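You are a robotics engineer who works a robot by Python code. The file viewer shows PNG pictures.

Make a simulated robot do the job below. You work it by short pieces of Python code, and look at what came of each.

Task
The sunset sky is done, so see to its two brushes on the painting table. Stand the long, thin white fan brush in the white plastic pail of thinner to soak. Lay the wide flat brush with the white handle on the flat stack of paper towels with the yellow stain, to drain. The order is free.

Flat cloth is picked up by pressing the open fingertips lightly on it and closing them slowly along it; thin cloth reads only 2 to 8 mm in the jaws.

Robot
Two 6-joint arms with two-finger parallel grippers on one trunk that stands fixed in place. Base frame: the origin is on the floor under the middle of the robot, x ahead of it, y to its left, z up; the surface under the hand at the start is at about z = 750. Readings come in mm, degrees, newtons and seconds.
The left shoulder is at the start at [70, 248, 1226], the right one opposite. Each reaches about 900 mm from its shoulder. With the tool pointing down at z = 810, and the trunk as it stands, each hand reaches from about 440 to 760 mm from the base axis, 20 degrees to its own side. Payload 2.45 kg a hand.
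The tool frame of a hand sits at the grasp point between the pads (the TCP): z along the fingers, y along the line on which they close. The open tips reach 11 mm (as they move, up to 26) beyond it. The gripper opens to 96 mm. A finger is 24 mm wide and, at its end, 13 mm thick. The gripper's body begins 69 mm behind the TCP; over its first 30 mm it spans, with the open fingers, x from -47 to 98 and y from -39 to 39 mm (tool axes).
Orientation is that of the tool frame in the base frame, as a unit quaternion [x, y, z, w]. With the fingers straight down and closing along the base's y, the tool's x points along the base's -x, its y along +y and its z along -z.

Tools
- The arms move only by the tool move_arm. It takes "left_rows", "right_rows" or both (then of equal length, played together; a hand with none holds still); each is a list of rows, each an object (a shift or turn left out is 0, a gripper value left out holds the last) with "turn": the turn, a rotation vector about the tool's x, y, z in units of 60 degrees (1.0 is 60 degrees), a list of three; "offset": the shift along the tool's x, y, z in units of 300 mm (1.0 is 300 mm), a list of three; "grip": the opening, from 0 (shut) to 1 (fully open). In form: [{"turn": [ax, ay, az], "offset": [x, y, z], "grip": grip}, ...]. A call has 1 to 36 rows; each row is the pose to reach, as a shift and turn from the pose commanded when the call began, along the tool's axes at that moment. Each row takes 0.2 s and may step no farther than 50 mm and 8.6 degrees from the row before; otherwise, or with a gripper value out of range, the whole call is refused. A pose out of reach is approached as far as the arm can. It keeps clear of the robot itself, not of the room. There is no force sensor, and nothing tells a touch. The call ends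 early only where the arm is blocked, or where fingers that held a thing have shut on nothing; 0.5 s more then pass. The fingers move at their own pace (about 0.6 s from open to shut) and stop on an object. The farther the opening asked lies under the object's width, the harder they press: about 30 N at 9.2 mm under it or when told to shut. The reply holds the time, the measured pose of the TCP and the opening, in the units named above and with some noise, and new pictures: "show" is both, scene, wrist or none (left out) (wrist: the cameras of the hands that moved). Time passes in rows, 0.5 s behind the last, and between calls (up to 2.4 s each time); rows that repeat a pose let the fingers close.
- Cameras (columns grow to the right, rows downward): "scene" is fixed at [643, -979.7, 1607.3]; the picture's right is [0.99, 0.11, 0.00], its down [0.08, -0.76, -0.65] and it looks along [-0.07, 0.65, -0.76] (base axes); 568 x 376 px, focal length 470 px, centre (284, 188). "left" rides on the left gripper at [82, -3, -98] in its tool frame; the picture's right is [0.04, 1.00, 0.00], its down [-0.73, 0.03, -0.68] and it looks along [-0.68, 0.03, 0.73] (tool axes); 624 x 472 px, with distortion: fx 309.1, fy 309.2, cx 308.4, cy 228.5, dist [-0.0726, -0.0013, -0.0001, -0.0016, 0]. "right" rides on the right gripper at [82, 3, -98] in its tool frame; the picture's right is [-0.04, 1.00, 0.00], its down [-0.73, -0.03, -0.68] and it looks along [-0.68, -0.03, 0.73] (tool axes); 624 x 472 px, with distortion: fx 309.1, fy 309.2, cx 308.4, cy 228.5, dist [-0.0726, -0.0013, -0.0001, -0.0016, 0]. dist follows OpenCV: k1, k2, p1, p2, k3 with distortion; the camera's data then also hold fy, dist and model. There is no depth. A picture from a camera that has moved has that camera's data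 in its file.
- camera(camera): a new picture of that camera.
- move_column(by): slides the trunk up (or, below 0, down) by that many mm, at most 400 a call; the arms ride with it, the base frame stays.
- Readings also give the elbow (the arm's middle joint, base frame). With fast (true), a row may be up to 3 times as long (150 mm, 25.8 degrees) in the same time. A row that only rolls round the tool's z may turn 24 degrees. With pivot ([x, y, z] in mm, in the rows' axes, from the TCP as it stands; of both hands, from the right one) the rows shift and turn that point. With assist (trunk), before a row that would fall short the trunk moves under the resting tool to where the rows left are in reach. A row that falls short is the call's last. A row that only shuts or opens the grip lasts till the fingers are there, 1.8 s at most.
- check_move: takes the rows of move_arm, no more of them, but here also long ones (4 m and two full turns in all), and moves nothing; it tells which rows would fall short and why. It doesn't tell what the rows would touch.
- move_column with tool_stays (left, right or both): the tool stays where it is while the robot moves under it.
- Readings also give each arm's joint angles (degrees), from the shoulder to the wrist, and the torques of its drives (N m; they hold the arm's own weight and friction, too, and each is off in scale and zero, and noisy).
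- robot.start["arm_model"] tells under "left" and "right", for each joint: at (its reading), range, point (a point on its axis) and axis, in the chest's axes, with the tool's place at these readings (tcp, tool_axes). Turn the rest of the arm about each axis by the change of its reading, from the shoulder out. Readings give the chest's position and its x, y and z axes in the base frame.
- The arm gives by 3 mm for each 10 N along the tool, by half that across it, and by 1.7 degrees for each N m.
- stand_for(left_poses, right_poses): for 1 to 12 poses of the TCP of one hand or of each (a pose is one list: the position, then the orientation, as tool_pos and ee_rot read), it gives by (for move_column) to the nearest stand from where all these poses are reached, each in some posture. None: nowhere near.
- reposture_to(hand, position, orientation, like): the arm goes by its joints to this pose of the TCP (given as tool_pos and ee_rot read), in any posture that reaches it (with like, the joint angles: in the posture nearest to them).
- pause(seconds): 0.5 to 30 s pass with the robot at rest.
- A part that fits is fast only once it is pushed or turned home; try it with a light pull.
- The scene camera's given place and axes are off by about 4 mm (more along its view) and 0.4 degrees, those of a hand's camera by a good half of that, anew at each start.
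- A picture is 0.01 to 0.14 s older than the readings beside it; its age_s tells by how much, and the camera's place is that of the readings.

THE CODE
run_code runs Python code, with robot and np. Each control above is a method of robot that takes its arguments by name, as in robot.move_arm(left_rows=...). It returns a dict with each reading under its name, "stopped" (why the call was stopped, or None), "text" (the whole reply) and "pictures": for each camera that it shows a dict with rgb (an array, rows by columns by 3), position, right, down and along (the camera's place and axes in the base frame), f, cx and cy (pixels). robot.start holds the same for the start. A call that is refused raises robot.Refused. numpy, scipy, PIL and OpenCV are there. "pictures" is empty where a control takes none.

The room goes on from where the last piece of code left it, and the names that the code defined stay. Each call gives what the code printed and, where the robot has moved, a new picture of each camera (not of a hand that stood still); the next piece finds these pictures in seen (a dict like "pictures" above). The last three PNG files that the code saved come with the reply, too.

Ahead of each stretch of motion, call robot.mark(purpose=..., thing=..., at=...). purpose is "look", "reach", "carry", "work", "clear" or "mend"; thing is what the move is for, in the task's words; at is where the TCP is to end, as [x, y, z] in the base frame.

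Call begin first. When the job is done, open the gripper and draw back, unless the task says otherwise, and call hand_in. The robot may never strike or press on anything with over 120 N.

Request:
begin()

```text
The code runs in /workdir/runs/start0.
t: 0.0
left_tool_pos: [564.3, 248.2, 1187.1]
left_ee_rot: [0.001, 1.0, 0.001, -0.001]
left_grip_width: 96.1
left_joint angles: [150.6, 0.0, 0.0, 93.7, 0.0, -56.8, 0.0]
left_joint torques: [18.89, -1.36, 0.81, -5.81, 0.12, -0.01, 0.04]
left_elbow: [282.6, 248.1, 1538.4]
right_tool_pos: [446.9, -468.6, 1186.5]
right_ee_rot: [0.0, 1.0, 0.001, -0.002]
right_grip_width: 96.0
right_joint angles: [170.2, 43.5, 0.0, 106.6, -46.8, -68.5, 12.1]
right_joint torques: [9.93, -13.59, 0.66, -5.23, 0.06, -0.01, 0.08]
right_elbow: [146.6, -505.9, 1489.9]
trunk travel left (down, up): [-711.0, 129.0]
chest position: [4.6, -1.7, 1226.3]
chest axes: [[1.0, 0.0002, -0.0032], [-0.0002, 1.0, 0.0012], [0.0032, -0.0012, 1.0]]
at 0 s; pictures: scene, right, left
```

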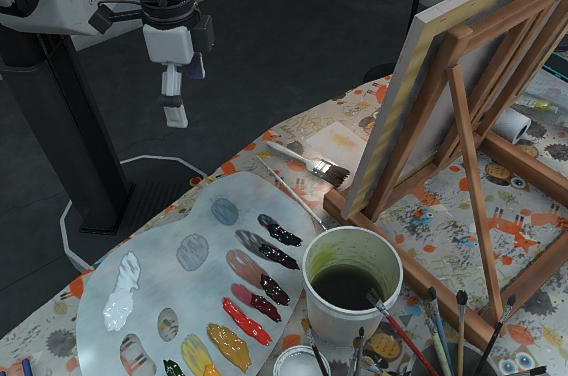

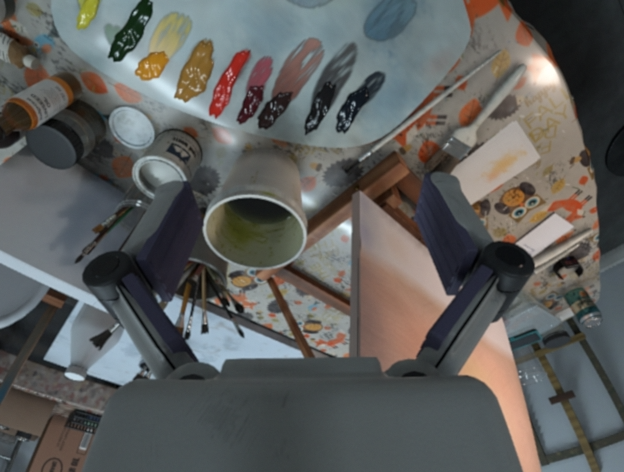

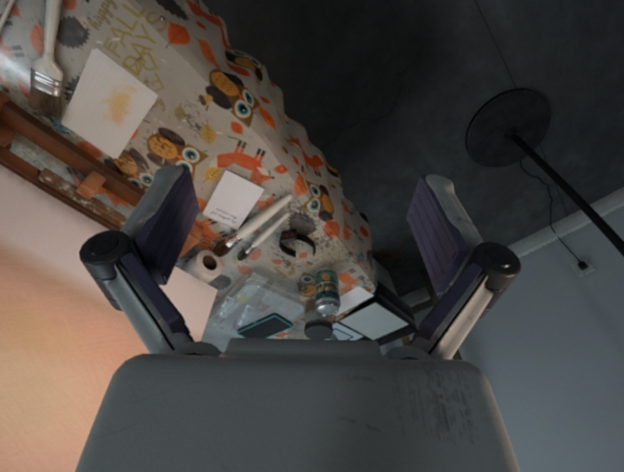

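```python
import numpy as np, cv2
from PIL import Image
S=robot.start
print(S.keys())
for k,p in S['pictures'].items():
    print(k,{a:(b if a!='rgb' else b.shape) for a,b in p.items()})
    im=Image.fromarray(p['rgb']); im.resize((im.width*3,im.height*3),Image.LANCZOS).save(f'{k}0.png')
print(S['arm_model'])
```

```text
dict_keys(['stopped', 'text', 't', 'left_tool_pos', 'left_ee_rot', 'left_grip_width', 'left_joint angles', 'left_joint torques', 'left_elbow', 'right_tool_pos', 'right_ee_rot', 'right_grip_width', 'right_joint angles', 'right_joint torques', 'right_elbow', 'trunk travel left (down, up)', 'chest position', 'chest axes', 'pictures', 'arm_model'])
scene {'position': array([ 643. , -979.7, 1607.3]), 'right': array([0.9938, 0.1115, 0.    ]), 'down': array([ 0.0848, -0.7555, -0.6496]), 'along': array([-0.0724,  0.6456, -0.7603]), 'f': 469.5, 'cx': 284.0, 'cy': 188.0, 'age_s': 0.094, 'rgb': (376, 568, 3)}
right {'position': array([ 365.5, -465.7, 1284.5]), 'right': array([3.910e-02, 9.992e-01, 8.000e-04]), 'down': array([ 0.7356, -0.0293,  0.6768]), 'along': array([ 0.6763, -0.0259, -0.7361]), 'f': 309.1, 'cx': 308.4, 'cy': 228.5, 'fy': 309.2, 'dist': array([-0.0726, -0.0013, -0.0001, -0.0016,  0.    ]), 'model': 'radial', 'age_s': 0.024, 'rgb': (472, 624, 3)}
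left {'position': array([ 481.9,  242. , 1284.7]), 'right': array([-0.0418,  0.9991,  0.0016]), 'down': array([0.7337, 0.0296, 0.6788]), 'along': array([ 0.6782,  0.0295, -0.7343]), 'f': 309.1, 'cx': 308.4, 'cy': 228.5, 'fy': 309.2, 'dist': array([-0.0726, -0.0013, -0.0001, -0.0016,  0.    ]), 'model': 'radial', 'age_s': 0.043, 'rgb': (472, 624, 3)}
{'left': {'at': [150.57, 0.05, 0.0, 93.67, -0.03, -56.76, -0.01], 'range': [[-66.0, 170.0], [-23.0, 147.0], [0.0, 0.0], [2.0, 144.0], [-164.0, 164.0], [-115.0, 115.0], [-172.0, 172.0]], 'point': [[66.0, 177.4, 0.3], [66.0, 249.7, 0.2], [121.1, 249.9, 98.5], [276.7, 250.4, 312.9], [377.1, 250.4, 284.8], [554.8, 250.2, 169.8], [555.1, 250.2, 114.8]], 'axis': [[0.0, -1.0, 0.0012], [-0.8725, 0.0006, 0.4886], [0.0, 0.0, 0.0], [-0.0004, 1.0, -0.0019], [-0.8394, 0.0007, 0.5435], [0.0001, -1.0, 0.0015], [-0.0055, 0.0015, 1.0]], 'slides': [False, False, False, False, False, False, False], 'tcp': [555.9, 249.9, -36.8], 'tool_axes': [[-1.0, 0.0, -0.0055], [0.0, 1.0, -0.0015], [0.0055, -0.0015, -1.0]]}, 'right': {'at': [170.22, 43.49, 0.0, 106.55, -46.81, -68.47, 12.13], 'range': [[-66.0, 170.0], [-23.0, 147.0], [0.0, 0.0], [2.0, 144.0], [-164.0, 164.0], [-115.0, 115.0], [-172.0, 172.0]], 'point': [[66.0, -174.4, 0.7], [66.0, -246.7, 0.8], [79.7, -324.2, 81.5], [142.0, -505.1, 264.7], [245.0, -506.0, 248.3], [437.7, -464.6, 171.3], [438.0, -464.7, 116.3]], 'axis': [[0.0, -1.0, 0.0012], [0.986, -0.0002, -0.1667], [0.0, 0.0, 0.0], [0.1147, 0.7263, 0.6777], [0.9107, 0.1956, -0.3638], [0.2108, -0.9775, 0.002], [0.0038, -0.0012, -1.0]], 'slides': [False, False, False, False, False, False, False], 'tcp': [438.5, -464.8, -35.3], 'tool_axes': [[-1.0, -0.0006, -0.0038], [-0.0006, 1.0, -0.0012], [0.0038, -0.0012, -1.0]]}}
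at 0 s; pictures: scene0.png, right0.png, left0.png
```

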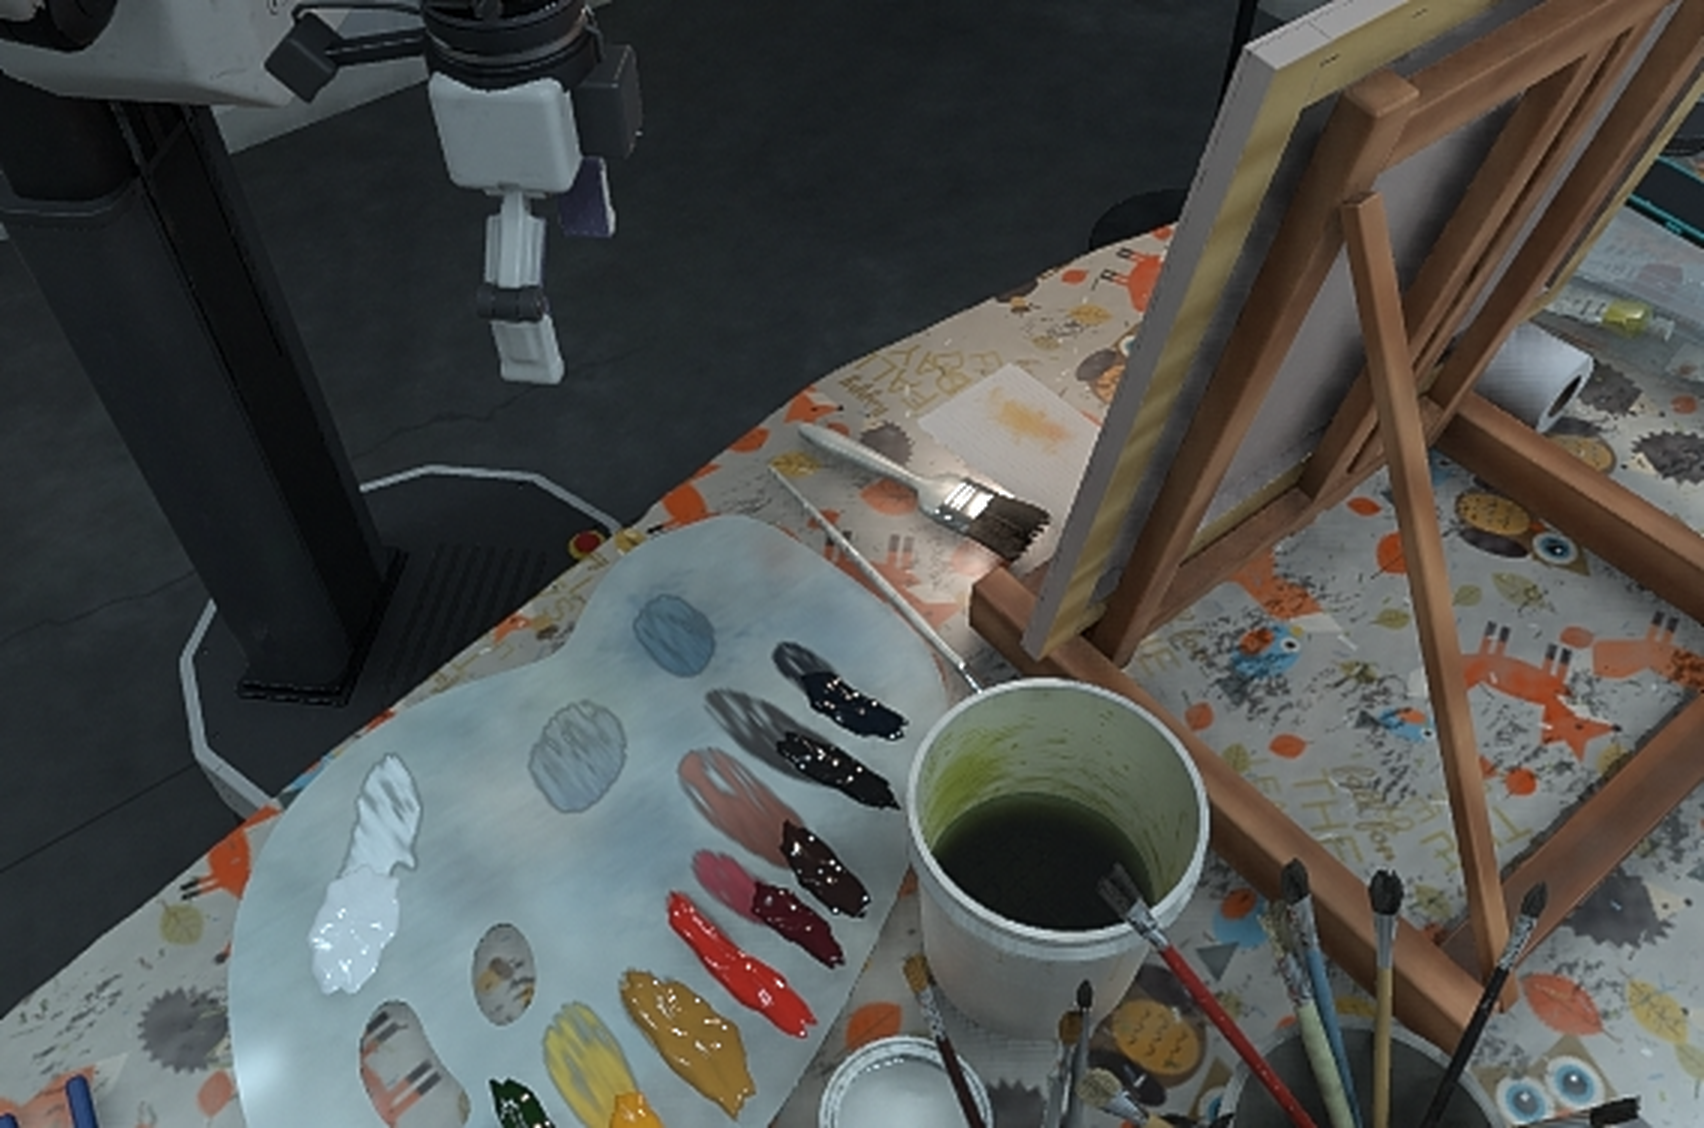

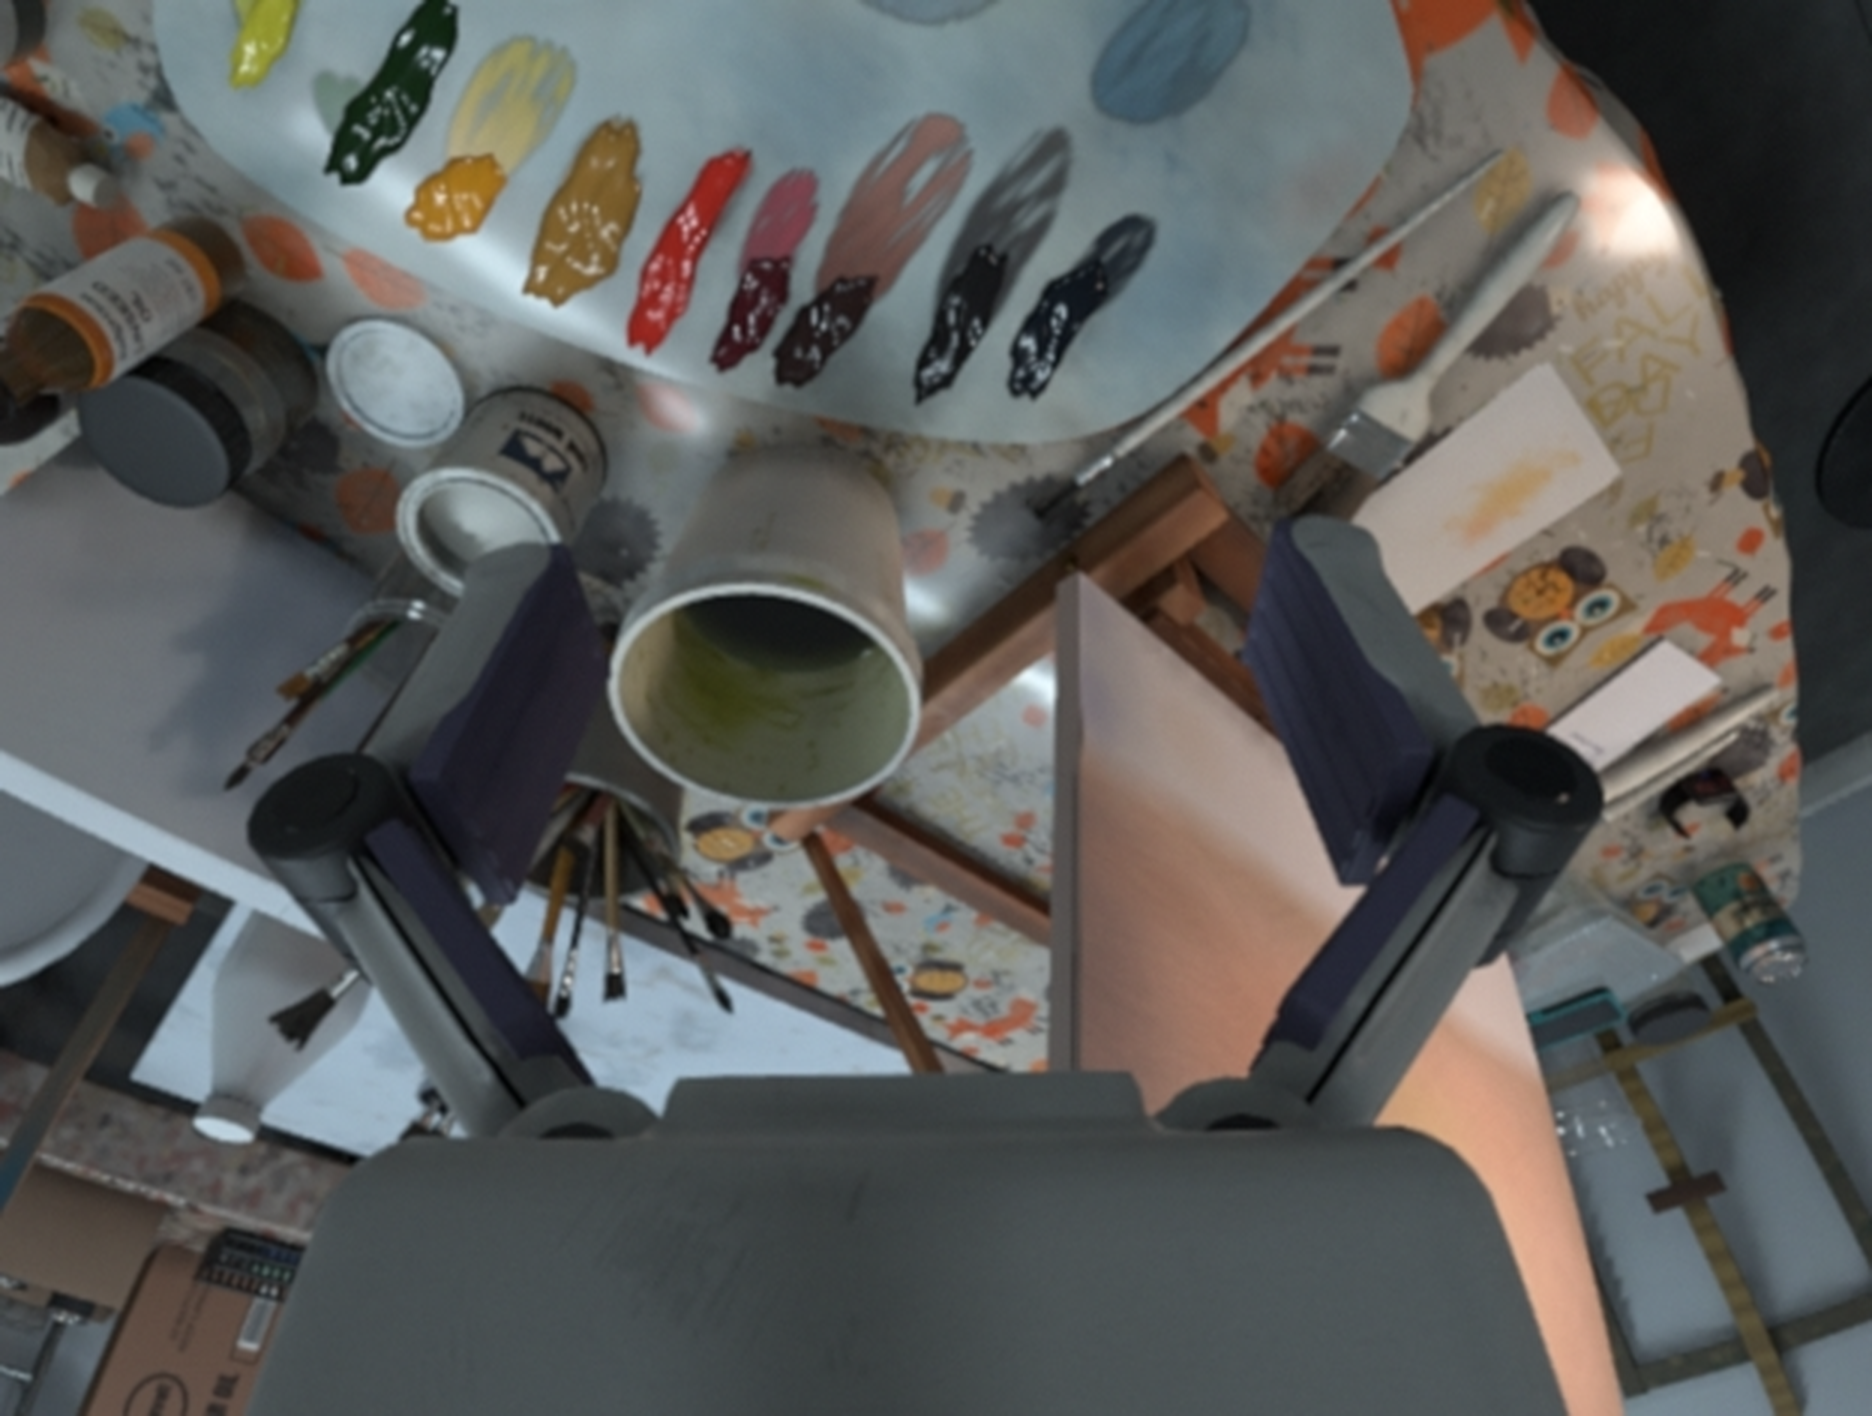

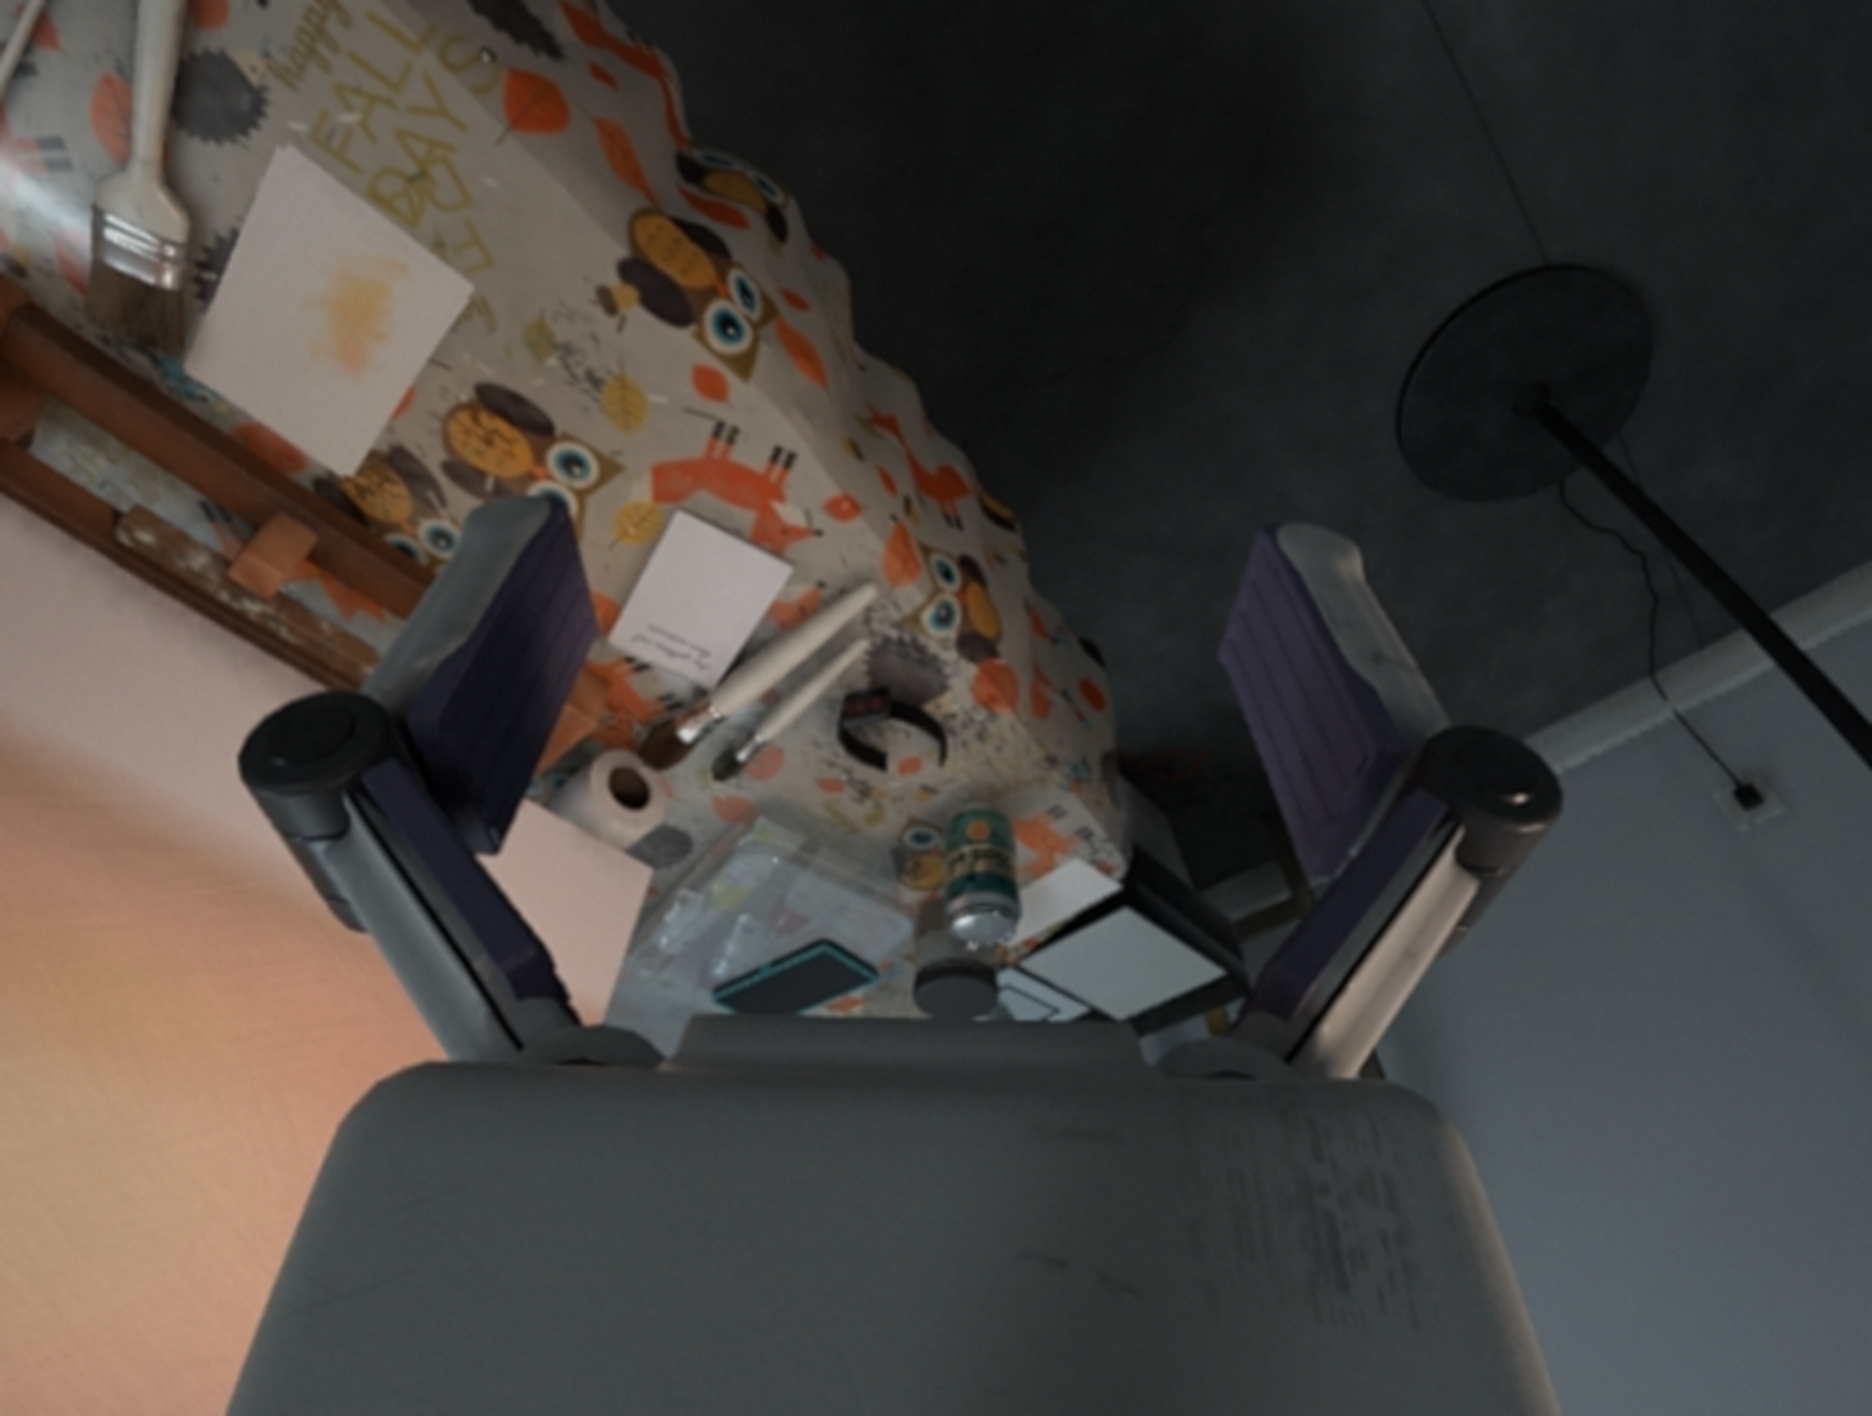

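```python
from scipy.spatial.transform import Rotation as R, Slerp
np.set_printoptions(precision=1,suppress=True)
def Kd(p):
    K=np.array([[p['f'],0,p['cx']],[0,p.get('fy',p['f']),p['cy']],[0,0,1.]])
    return K,np.array(p.get('dist',np.zeros(5)),float)
def Rc(p): return np.array([p['right'],p['down'],p['along']],float).T
def ray(p,u,v):
    K,d=Kd(p)
    xy=cv2.undistortPointsIter(np.array([[[u,v]]],float),K,d,None,None,(3,50,1e-9))[0,0]
    r=Rc(p)@np.array([xy[0],xy[1],1]); return np.array(p['position'],float),r/np.linalg.norm(r)
def onz(p,u,v,z):
    o,r=ray(p,u,v); return o+r*(z-o[2])/r[2]
def proj(p,P):
    P=np.atleast_2d(np.array(P,float)); K,d=Kd(p)
    c=(P-p['position'])@Rc(p); x=c[:,0]/c[:,2]; y=c[:,1]/c[:,2]; r2=x*x+y*y
    k=1+d[0]*r2+d[1]*r2*r2
    xd=x*k+2*d[2]*x*y+d[3]*(r2+2*x*x); yd=y*k+d[2]*(r2+2*y*y)+2*d[3]*x*y
    uv=np.c_[K[0,0]*xd+K[0,2],K[1,1]*yd+K[1,2]]
    uv[(c[:,2]<=0)|(r2>3.5)]=-1e4
    return uv
def tri(*obs):
    A=np.zeros((3,3));b=np.zeros(3);rs=[]
    for p,u,v in obs:
        o,r=ray(p,u,v);M=np.eye(3)-np.outer(r,r);A+=M;b+=M@o;rs.append((o,M))
    X=np.linalg.solve(A,b); return X,[round(float(np.linalg.norm(M@(X-o))),1) for o,M in rs]
def ortho(p,z,x0,x1,y0,y1,s=2,grid=50):
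    # picture: right = +x, up = +y
    xs=np.arange(x0,x1,1/s); ys=np.arange(y1,y0,-1/s)
    X,Y=np.meshgrid(xs,ys); uv=proj(p,np.c_[X.ravel(),Y.ravel(),np.full(X.size,z)])
    im=cv2.remap(p['rgb'],uv[:,0].reshape(X.shape).astype('f'),uv[:,1].reshape(X.shape).astype('f'),cv2.INTER_CUBIC)
    im=np.ascontiguousarray(im)
    if grid:
        for x in range(int(np.ceil(x0/grid)*grid),x1,grid):
            for y in range(int(np.ceil(y0/grid)*grid),y1,grid):
                cv2.drawMarker(im,(int((x-x0)*s),int((y1-y)*s)),(0,255,255),cv2.MARKER_CROSS,7,1)
            cv2.putText(im,str(x),(int((x-x0)*s)-12,12),0,.4,(0,255,0),1)
        for y in range(int(np.ceil(y0/grid)*grid),y1,grid): cv2.putText(im,str(y),(0,int((y1-y)*s)+4),0,.4,(0,255,0),1)
    return im
def crop(p,u0,v0,u1,v1,s,name,gain=1.0):
    a=np.clip(p['rgb'][v0:v1,u0:u1].astype(float)*gain,0,255).astype('uint8')
    Image.fromarray(a).resize(((u1-u0)*s,(v1-v0)*s),Image.BICUBIC).save(name)
sc,rc,lc=[S['pictures'][k] for k in('scene','right','left')]
def q(p,u,v,s=3): return (p,(u+.5)/s-.5,(v+.5)/s-.5)
print('fan tip',tri(q(sc,770,466),q(rc,1503,152)))
print('wide tip',tri(q(sc,798,428),q(rc,1575,196)))
print('towel c1',tri(q(sc,918,423),q(rc,1546,362),q(lc,283,144)))
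print('towel c2',tri(q(sc,1012,364),q(rc,1621,471),q(lc,474,287)))
print('canvas top corner',tri(q(sc,1247,44),q(rc,1080,1075)))
print('canvas bot corner',tri(q(sc,1023,645),q(rc,1080,570)))
print('navy paint',tri(q(sc,905,735),q(rc,1022,398)))
print('red paint',tri(q(sc,675,892),q(rc,745,150)))
print('fan ferrule',tri(q(sc,962,667),q(rc,1115,457)))
for n,p in (('sc',sc),('rc',rc),('lc',lc)):
    Image.fromarray(ortho(p,755,250,850,-550,200)).save(f'o_{n}.png')
```

```text
fan tip (array([ 480.3, -167.3,  765.4]), [2.7, 2.7])
wide tip (array([ 499. , -123.5,  770.5]), [1.4, 1.4])
towel c1 (array([598.4, -92.2, 754.8]), [3.4, 3.0, 2.7])
towel c2 (array([675.9,  -7. , 754.5]), [4.5, 3.2, 3.0])
canvas top corner (array([ 730. , -389.2, 1200.5]), [79.8, 79.8])
canvas bot corner (array([ 692.1, -384.5,  833.5]), [2.8, 2.8])
navy paint (array([ 616.1, -416.1,  759. ]), [1.6, 1.6])
red paint (array([ 474.5, -559.3,  763.3]), [3.9, 3.9])
fan ferrule (array([ 653. , -357.9,  767.7]), [1.7, 1.7])
at 0 s; pictures: o_sc.png, o_rc.png, o_lc.png
```

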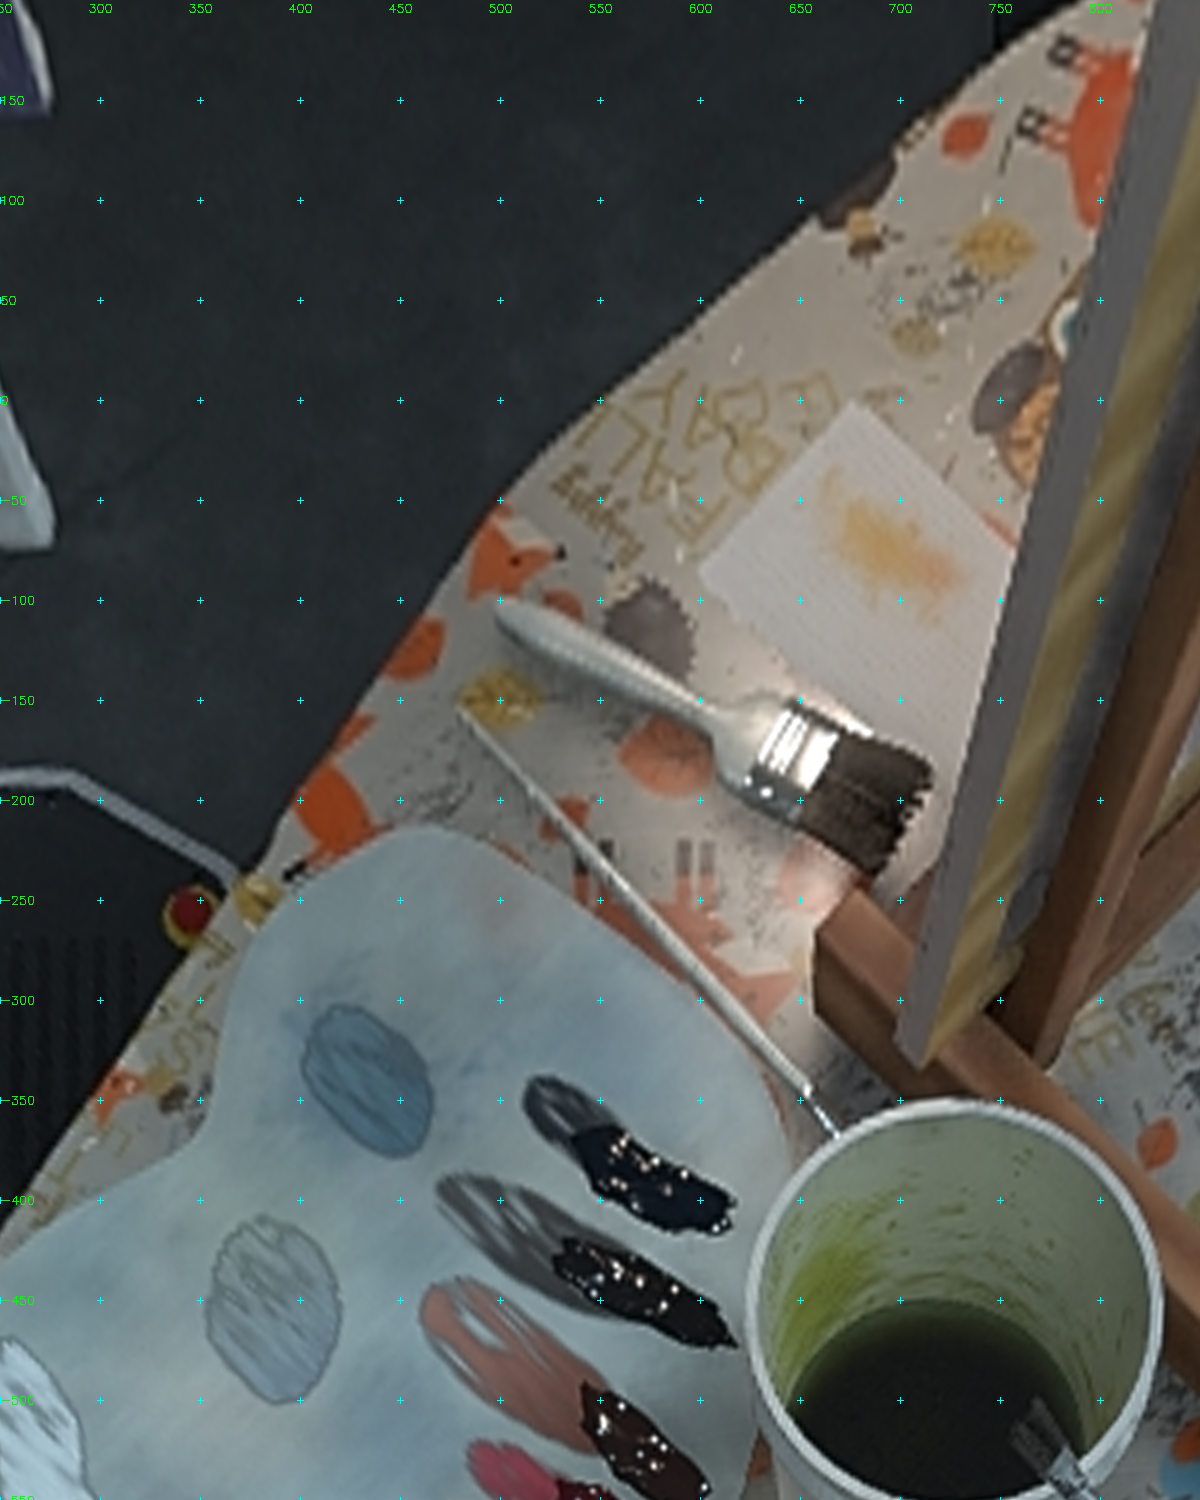

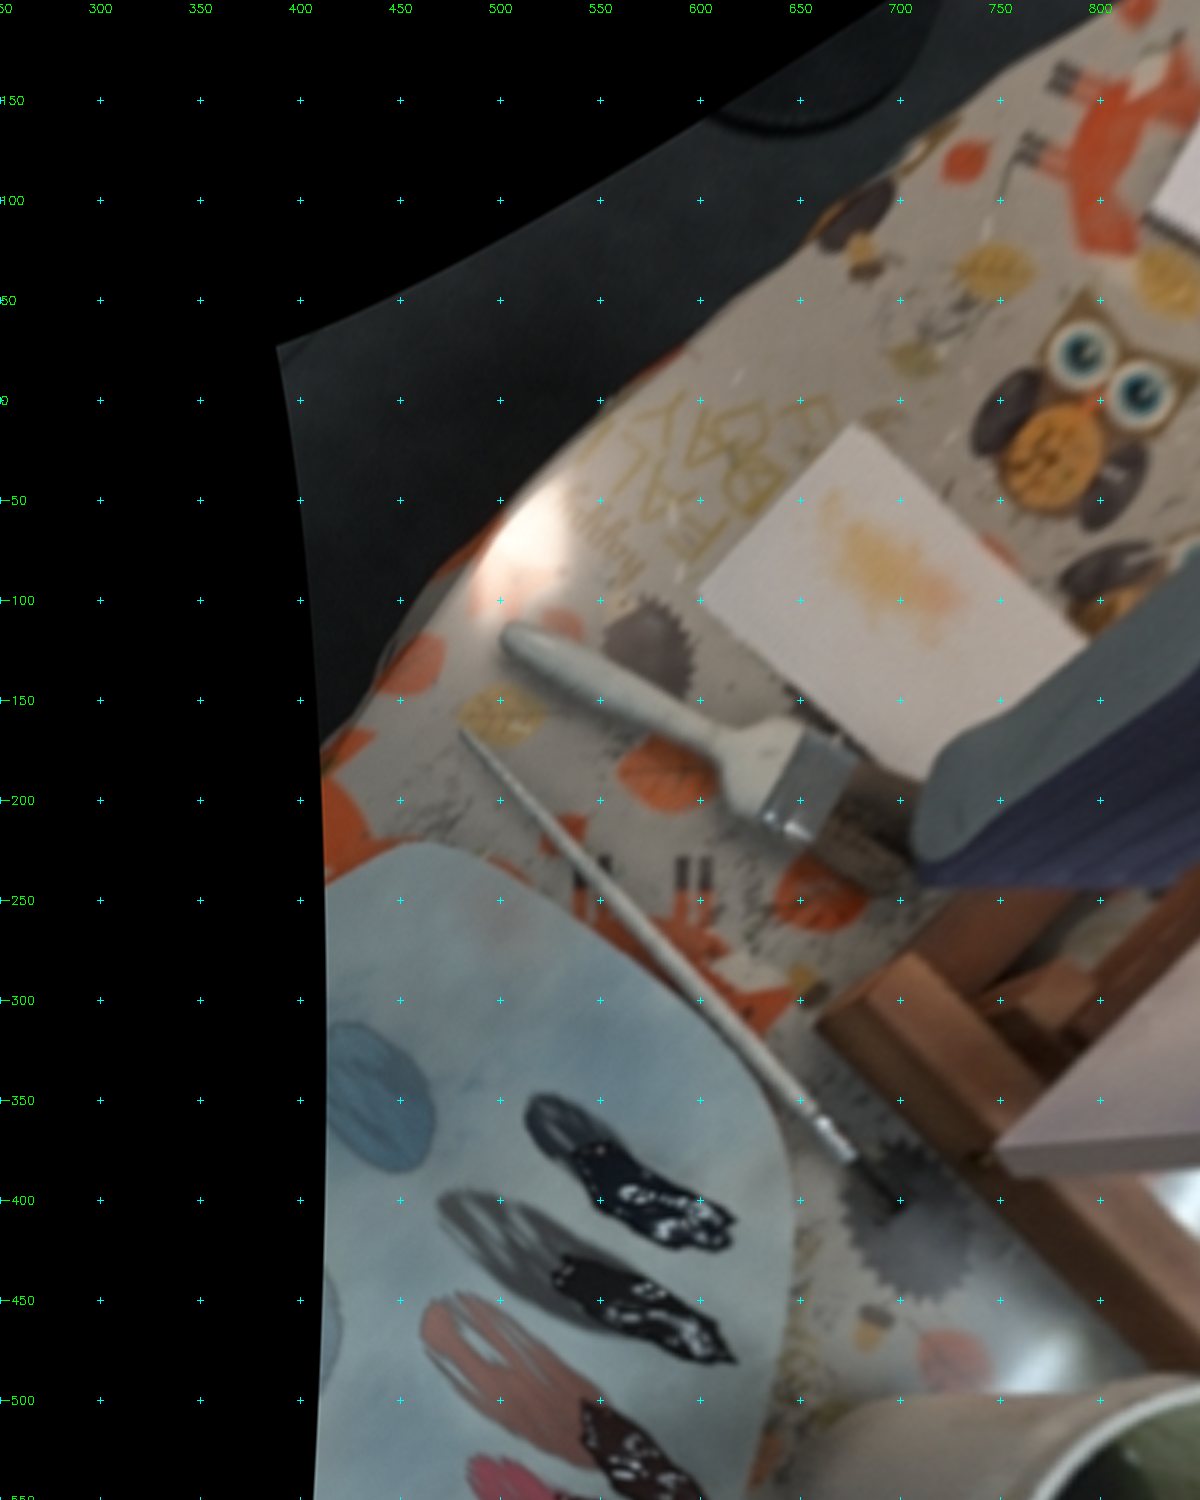

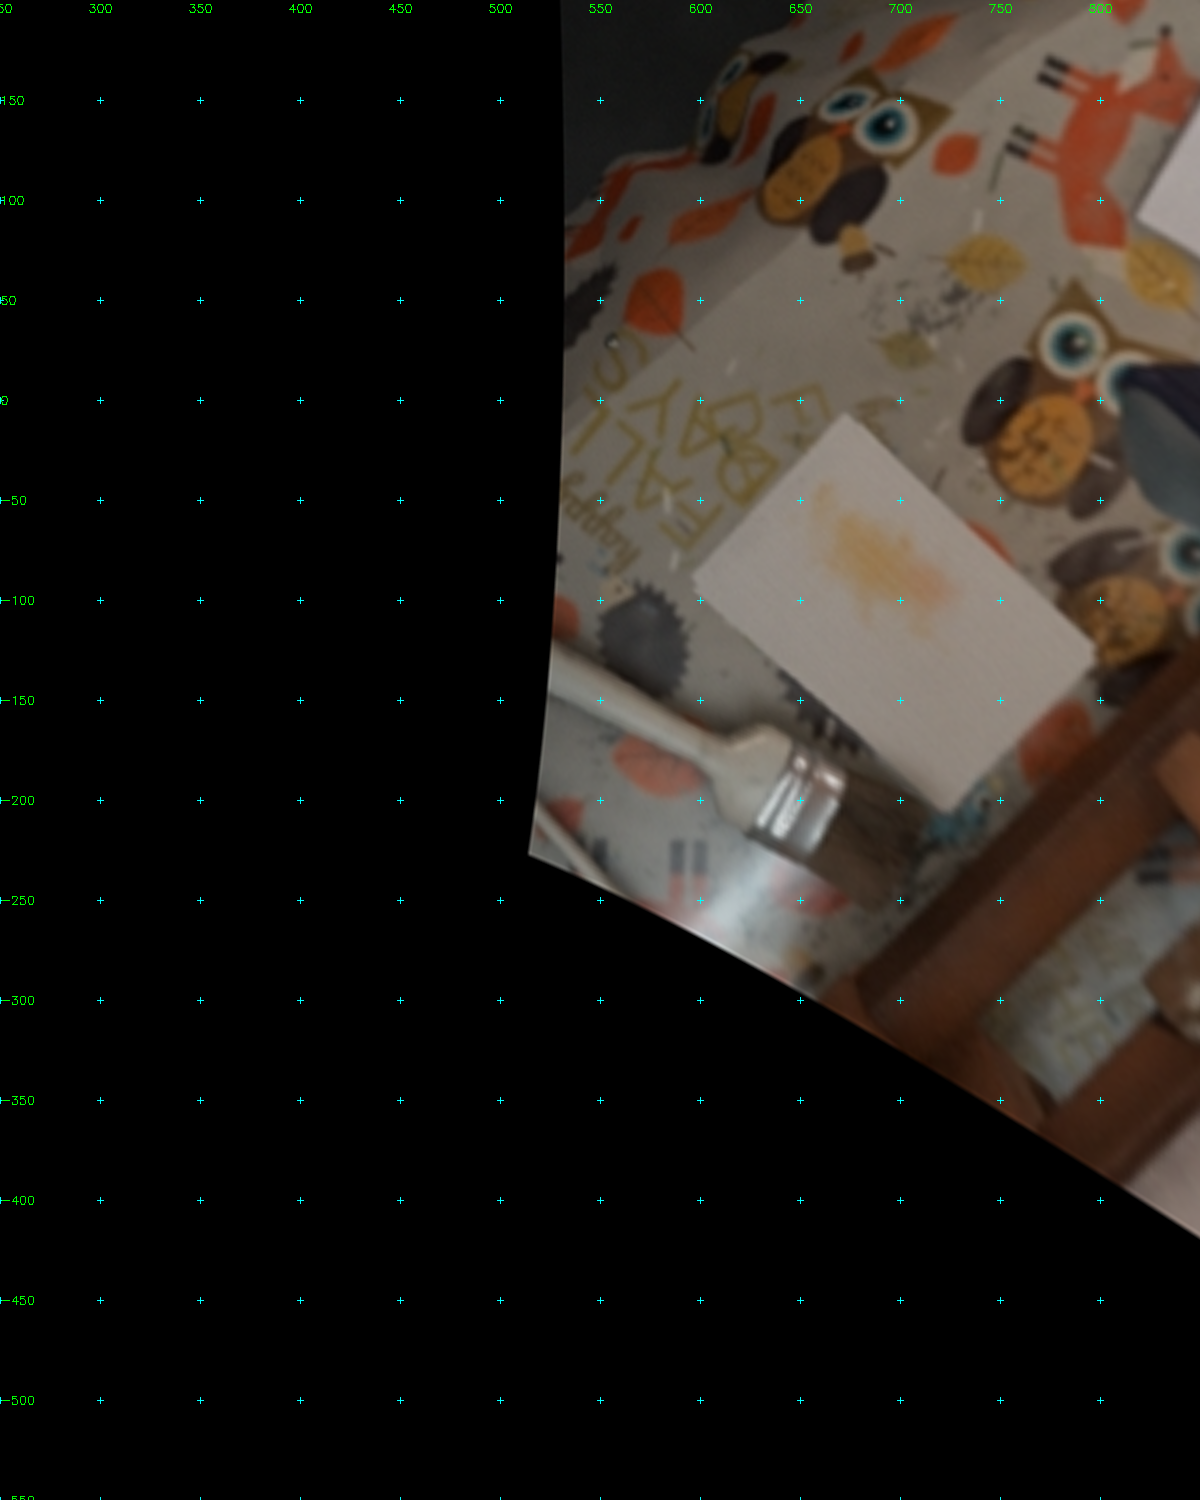

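```python
from scipy.optimize import least_squares
def avg(name,n=6):
    ps=[robot.camera(camera=name)['pictures'][name] for _ in range(n)]
    p=dict(ps[-1]); p['rgb']=np.mean([a['rgb'].astype(float) for a in ps],0).round().astype('uint8')
    for k in('position','right','down','along'): p[k]=np.mean([a[k] for a in ps],0)
    return p
sc,rc,lc=avg('scene'),avg('right'),avg('left')
rim_s=[(908,810),(1045,677),(1210,815),(1070,945),(945,715),(1160,718),(960,905),(1170,905)]
rim_r=[(609,680),(760,584),(921,705),(790,807),(650,612),(880,628),(670,770),(880,778)]
def res(x):
    out=[]
    for p,L in((sc,rim_s),(rc,rim_r)):
        for u,v in L:
            P=onz(*q(p,u,v),x[2]); out.append(np.hypot(*(P[:2]-x[:2]))-x[3])
    return out
f=least_squares(res,[710,-560,920,80]); print(f.x,np.array(f.fun))
crop(rc,320,30,560,230,7,'a.png',1.3)
crop(sc,240,110,420,300,8,'b.png',1.1)
crop(lc,0,0,200,180,7,'c.png',1.5)
```

```text
[ 708.6 -562.   925.5   83.3] [-2.   3.7  2.6  0.4 -0.1  5.1 -0.9 -0.6  3.  -0.  -2.9 -1.9  1.5 -1.1
 -2.5 -4.3]
at 0 s; pictures: a.png, b.png, c.png
```

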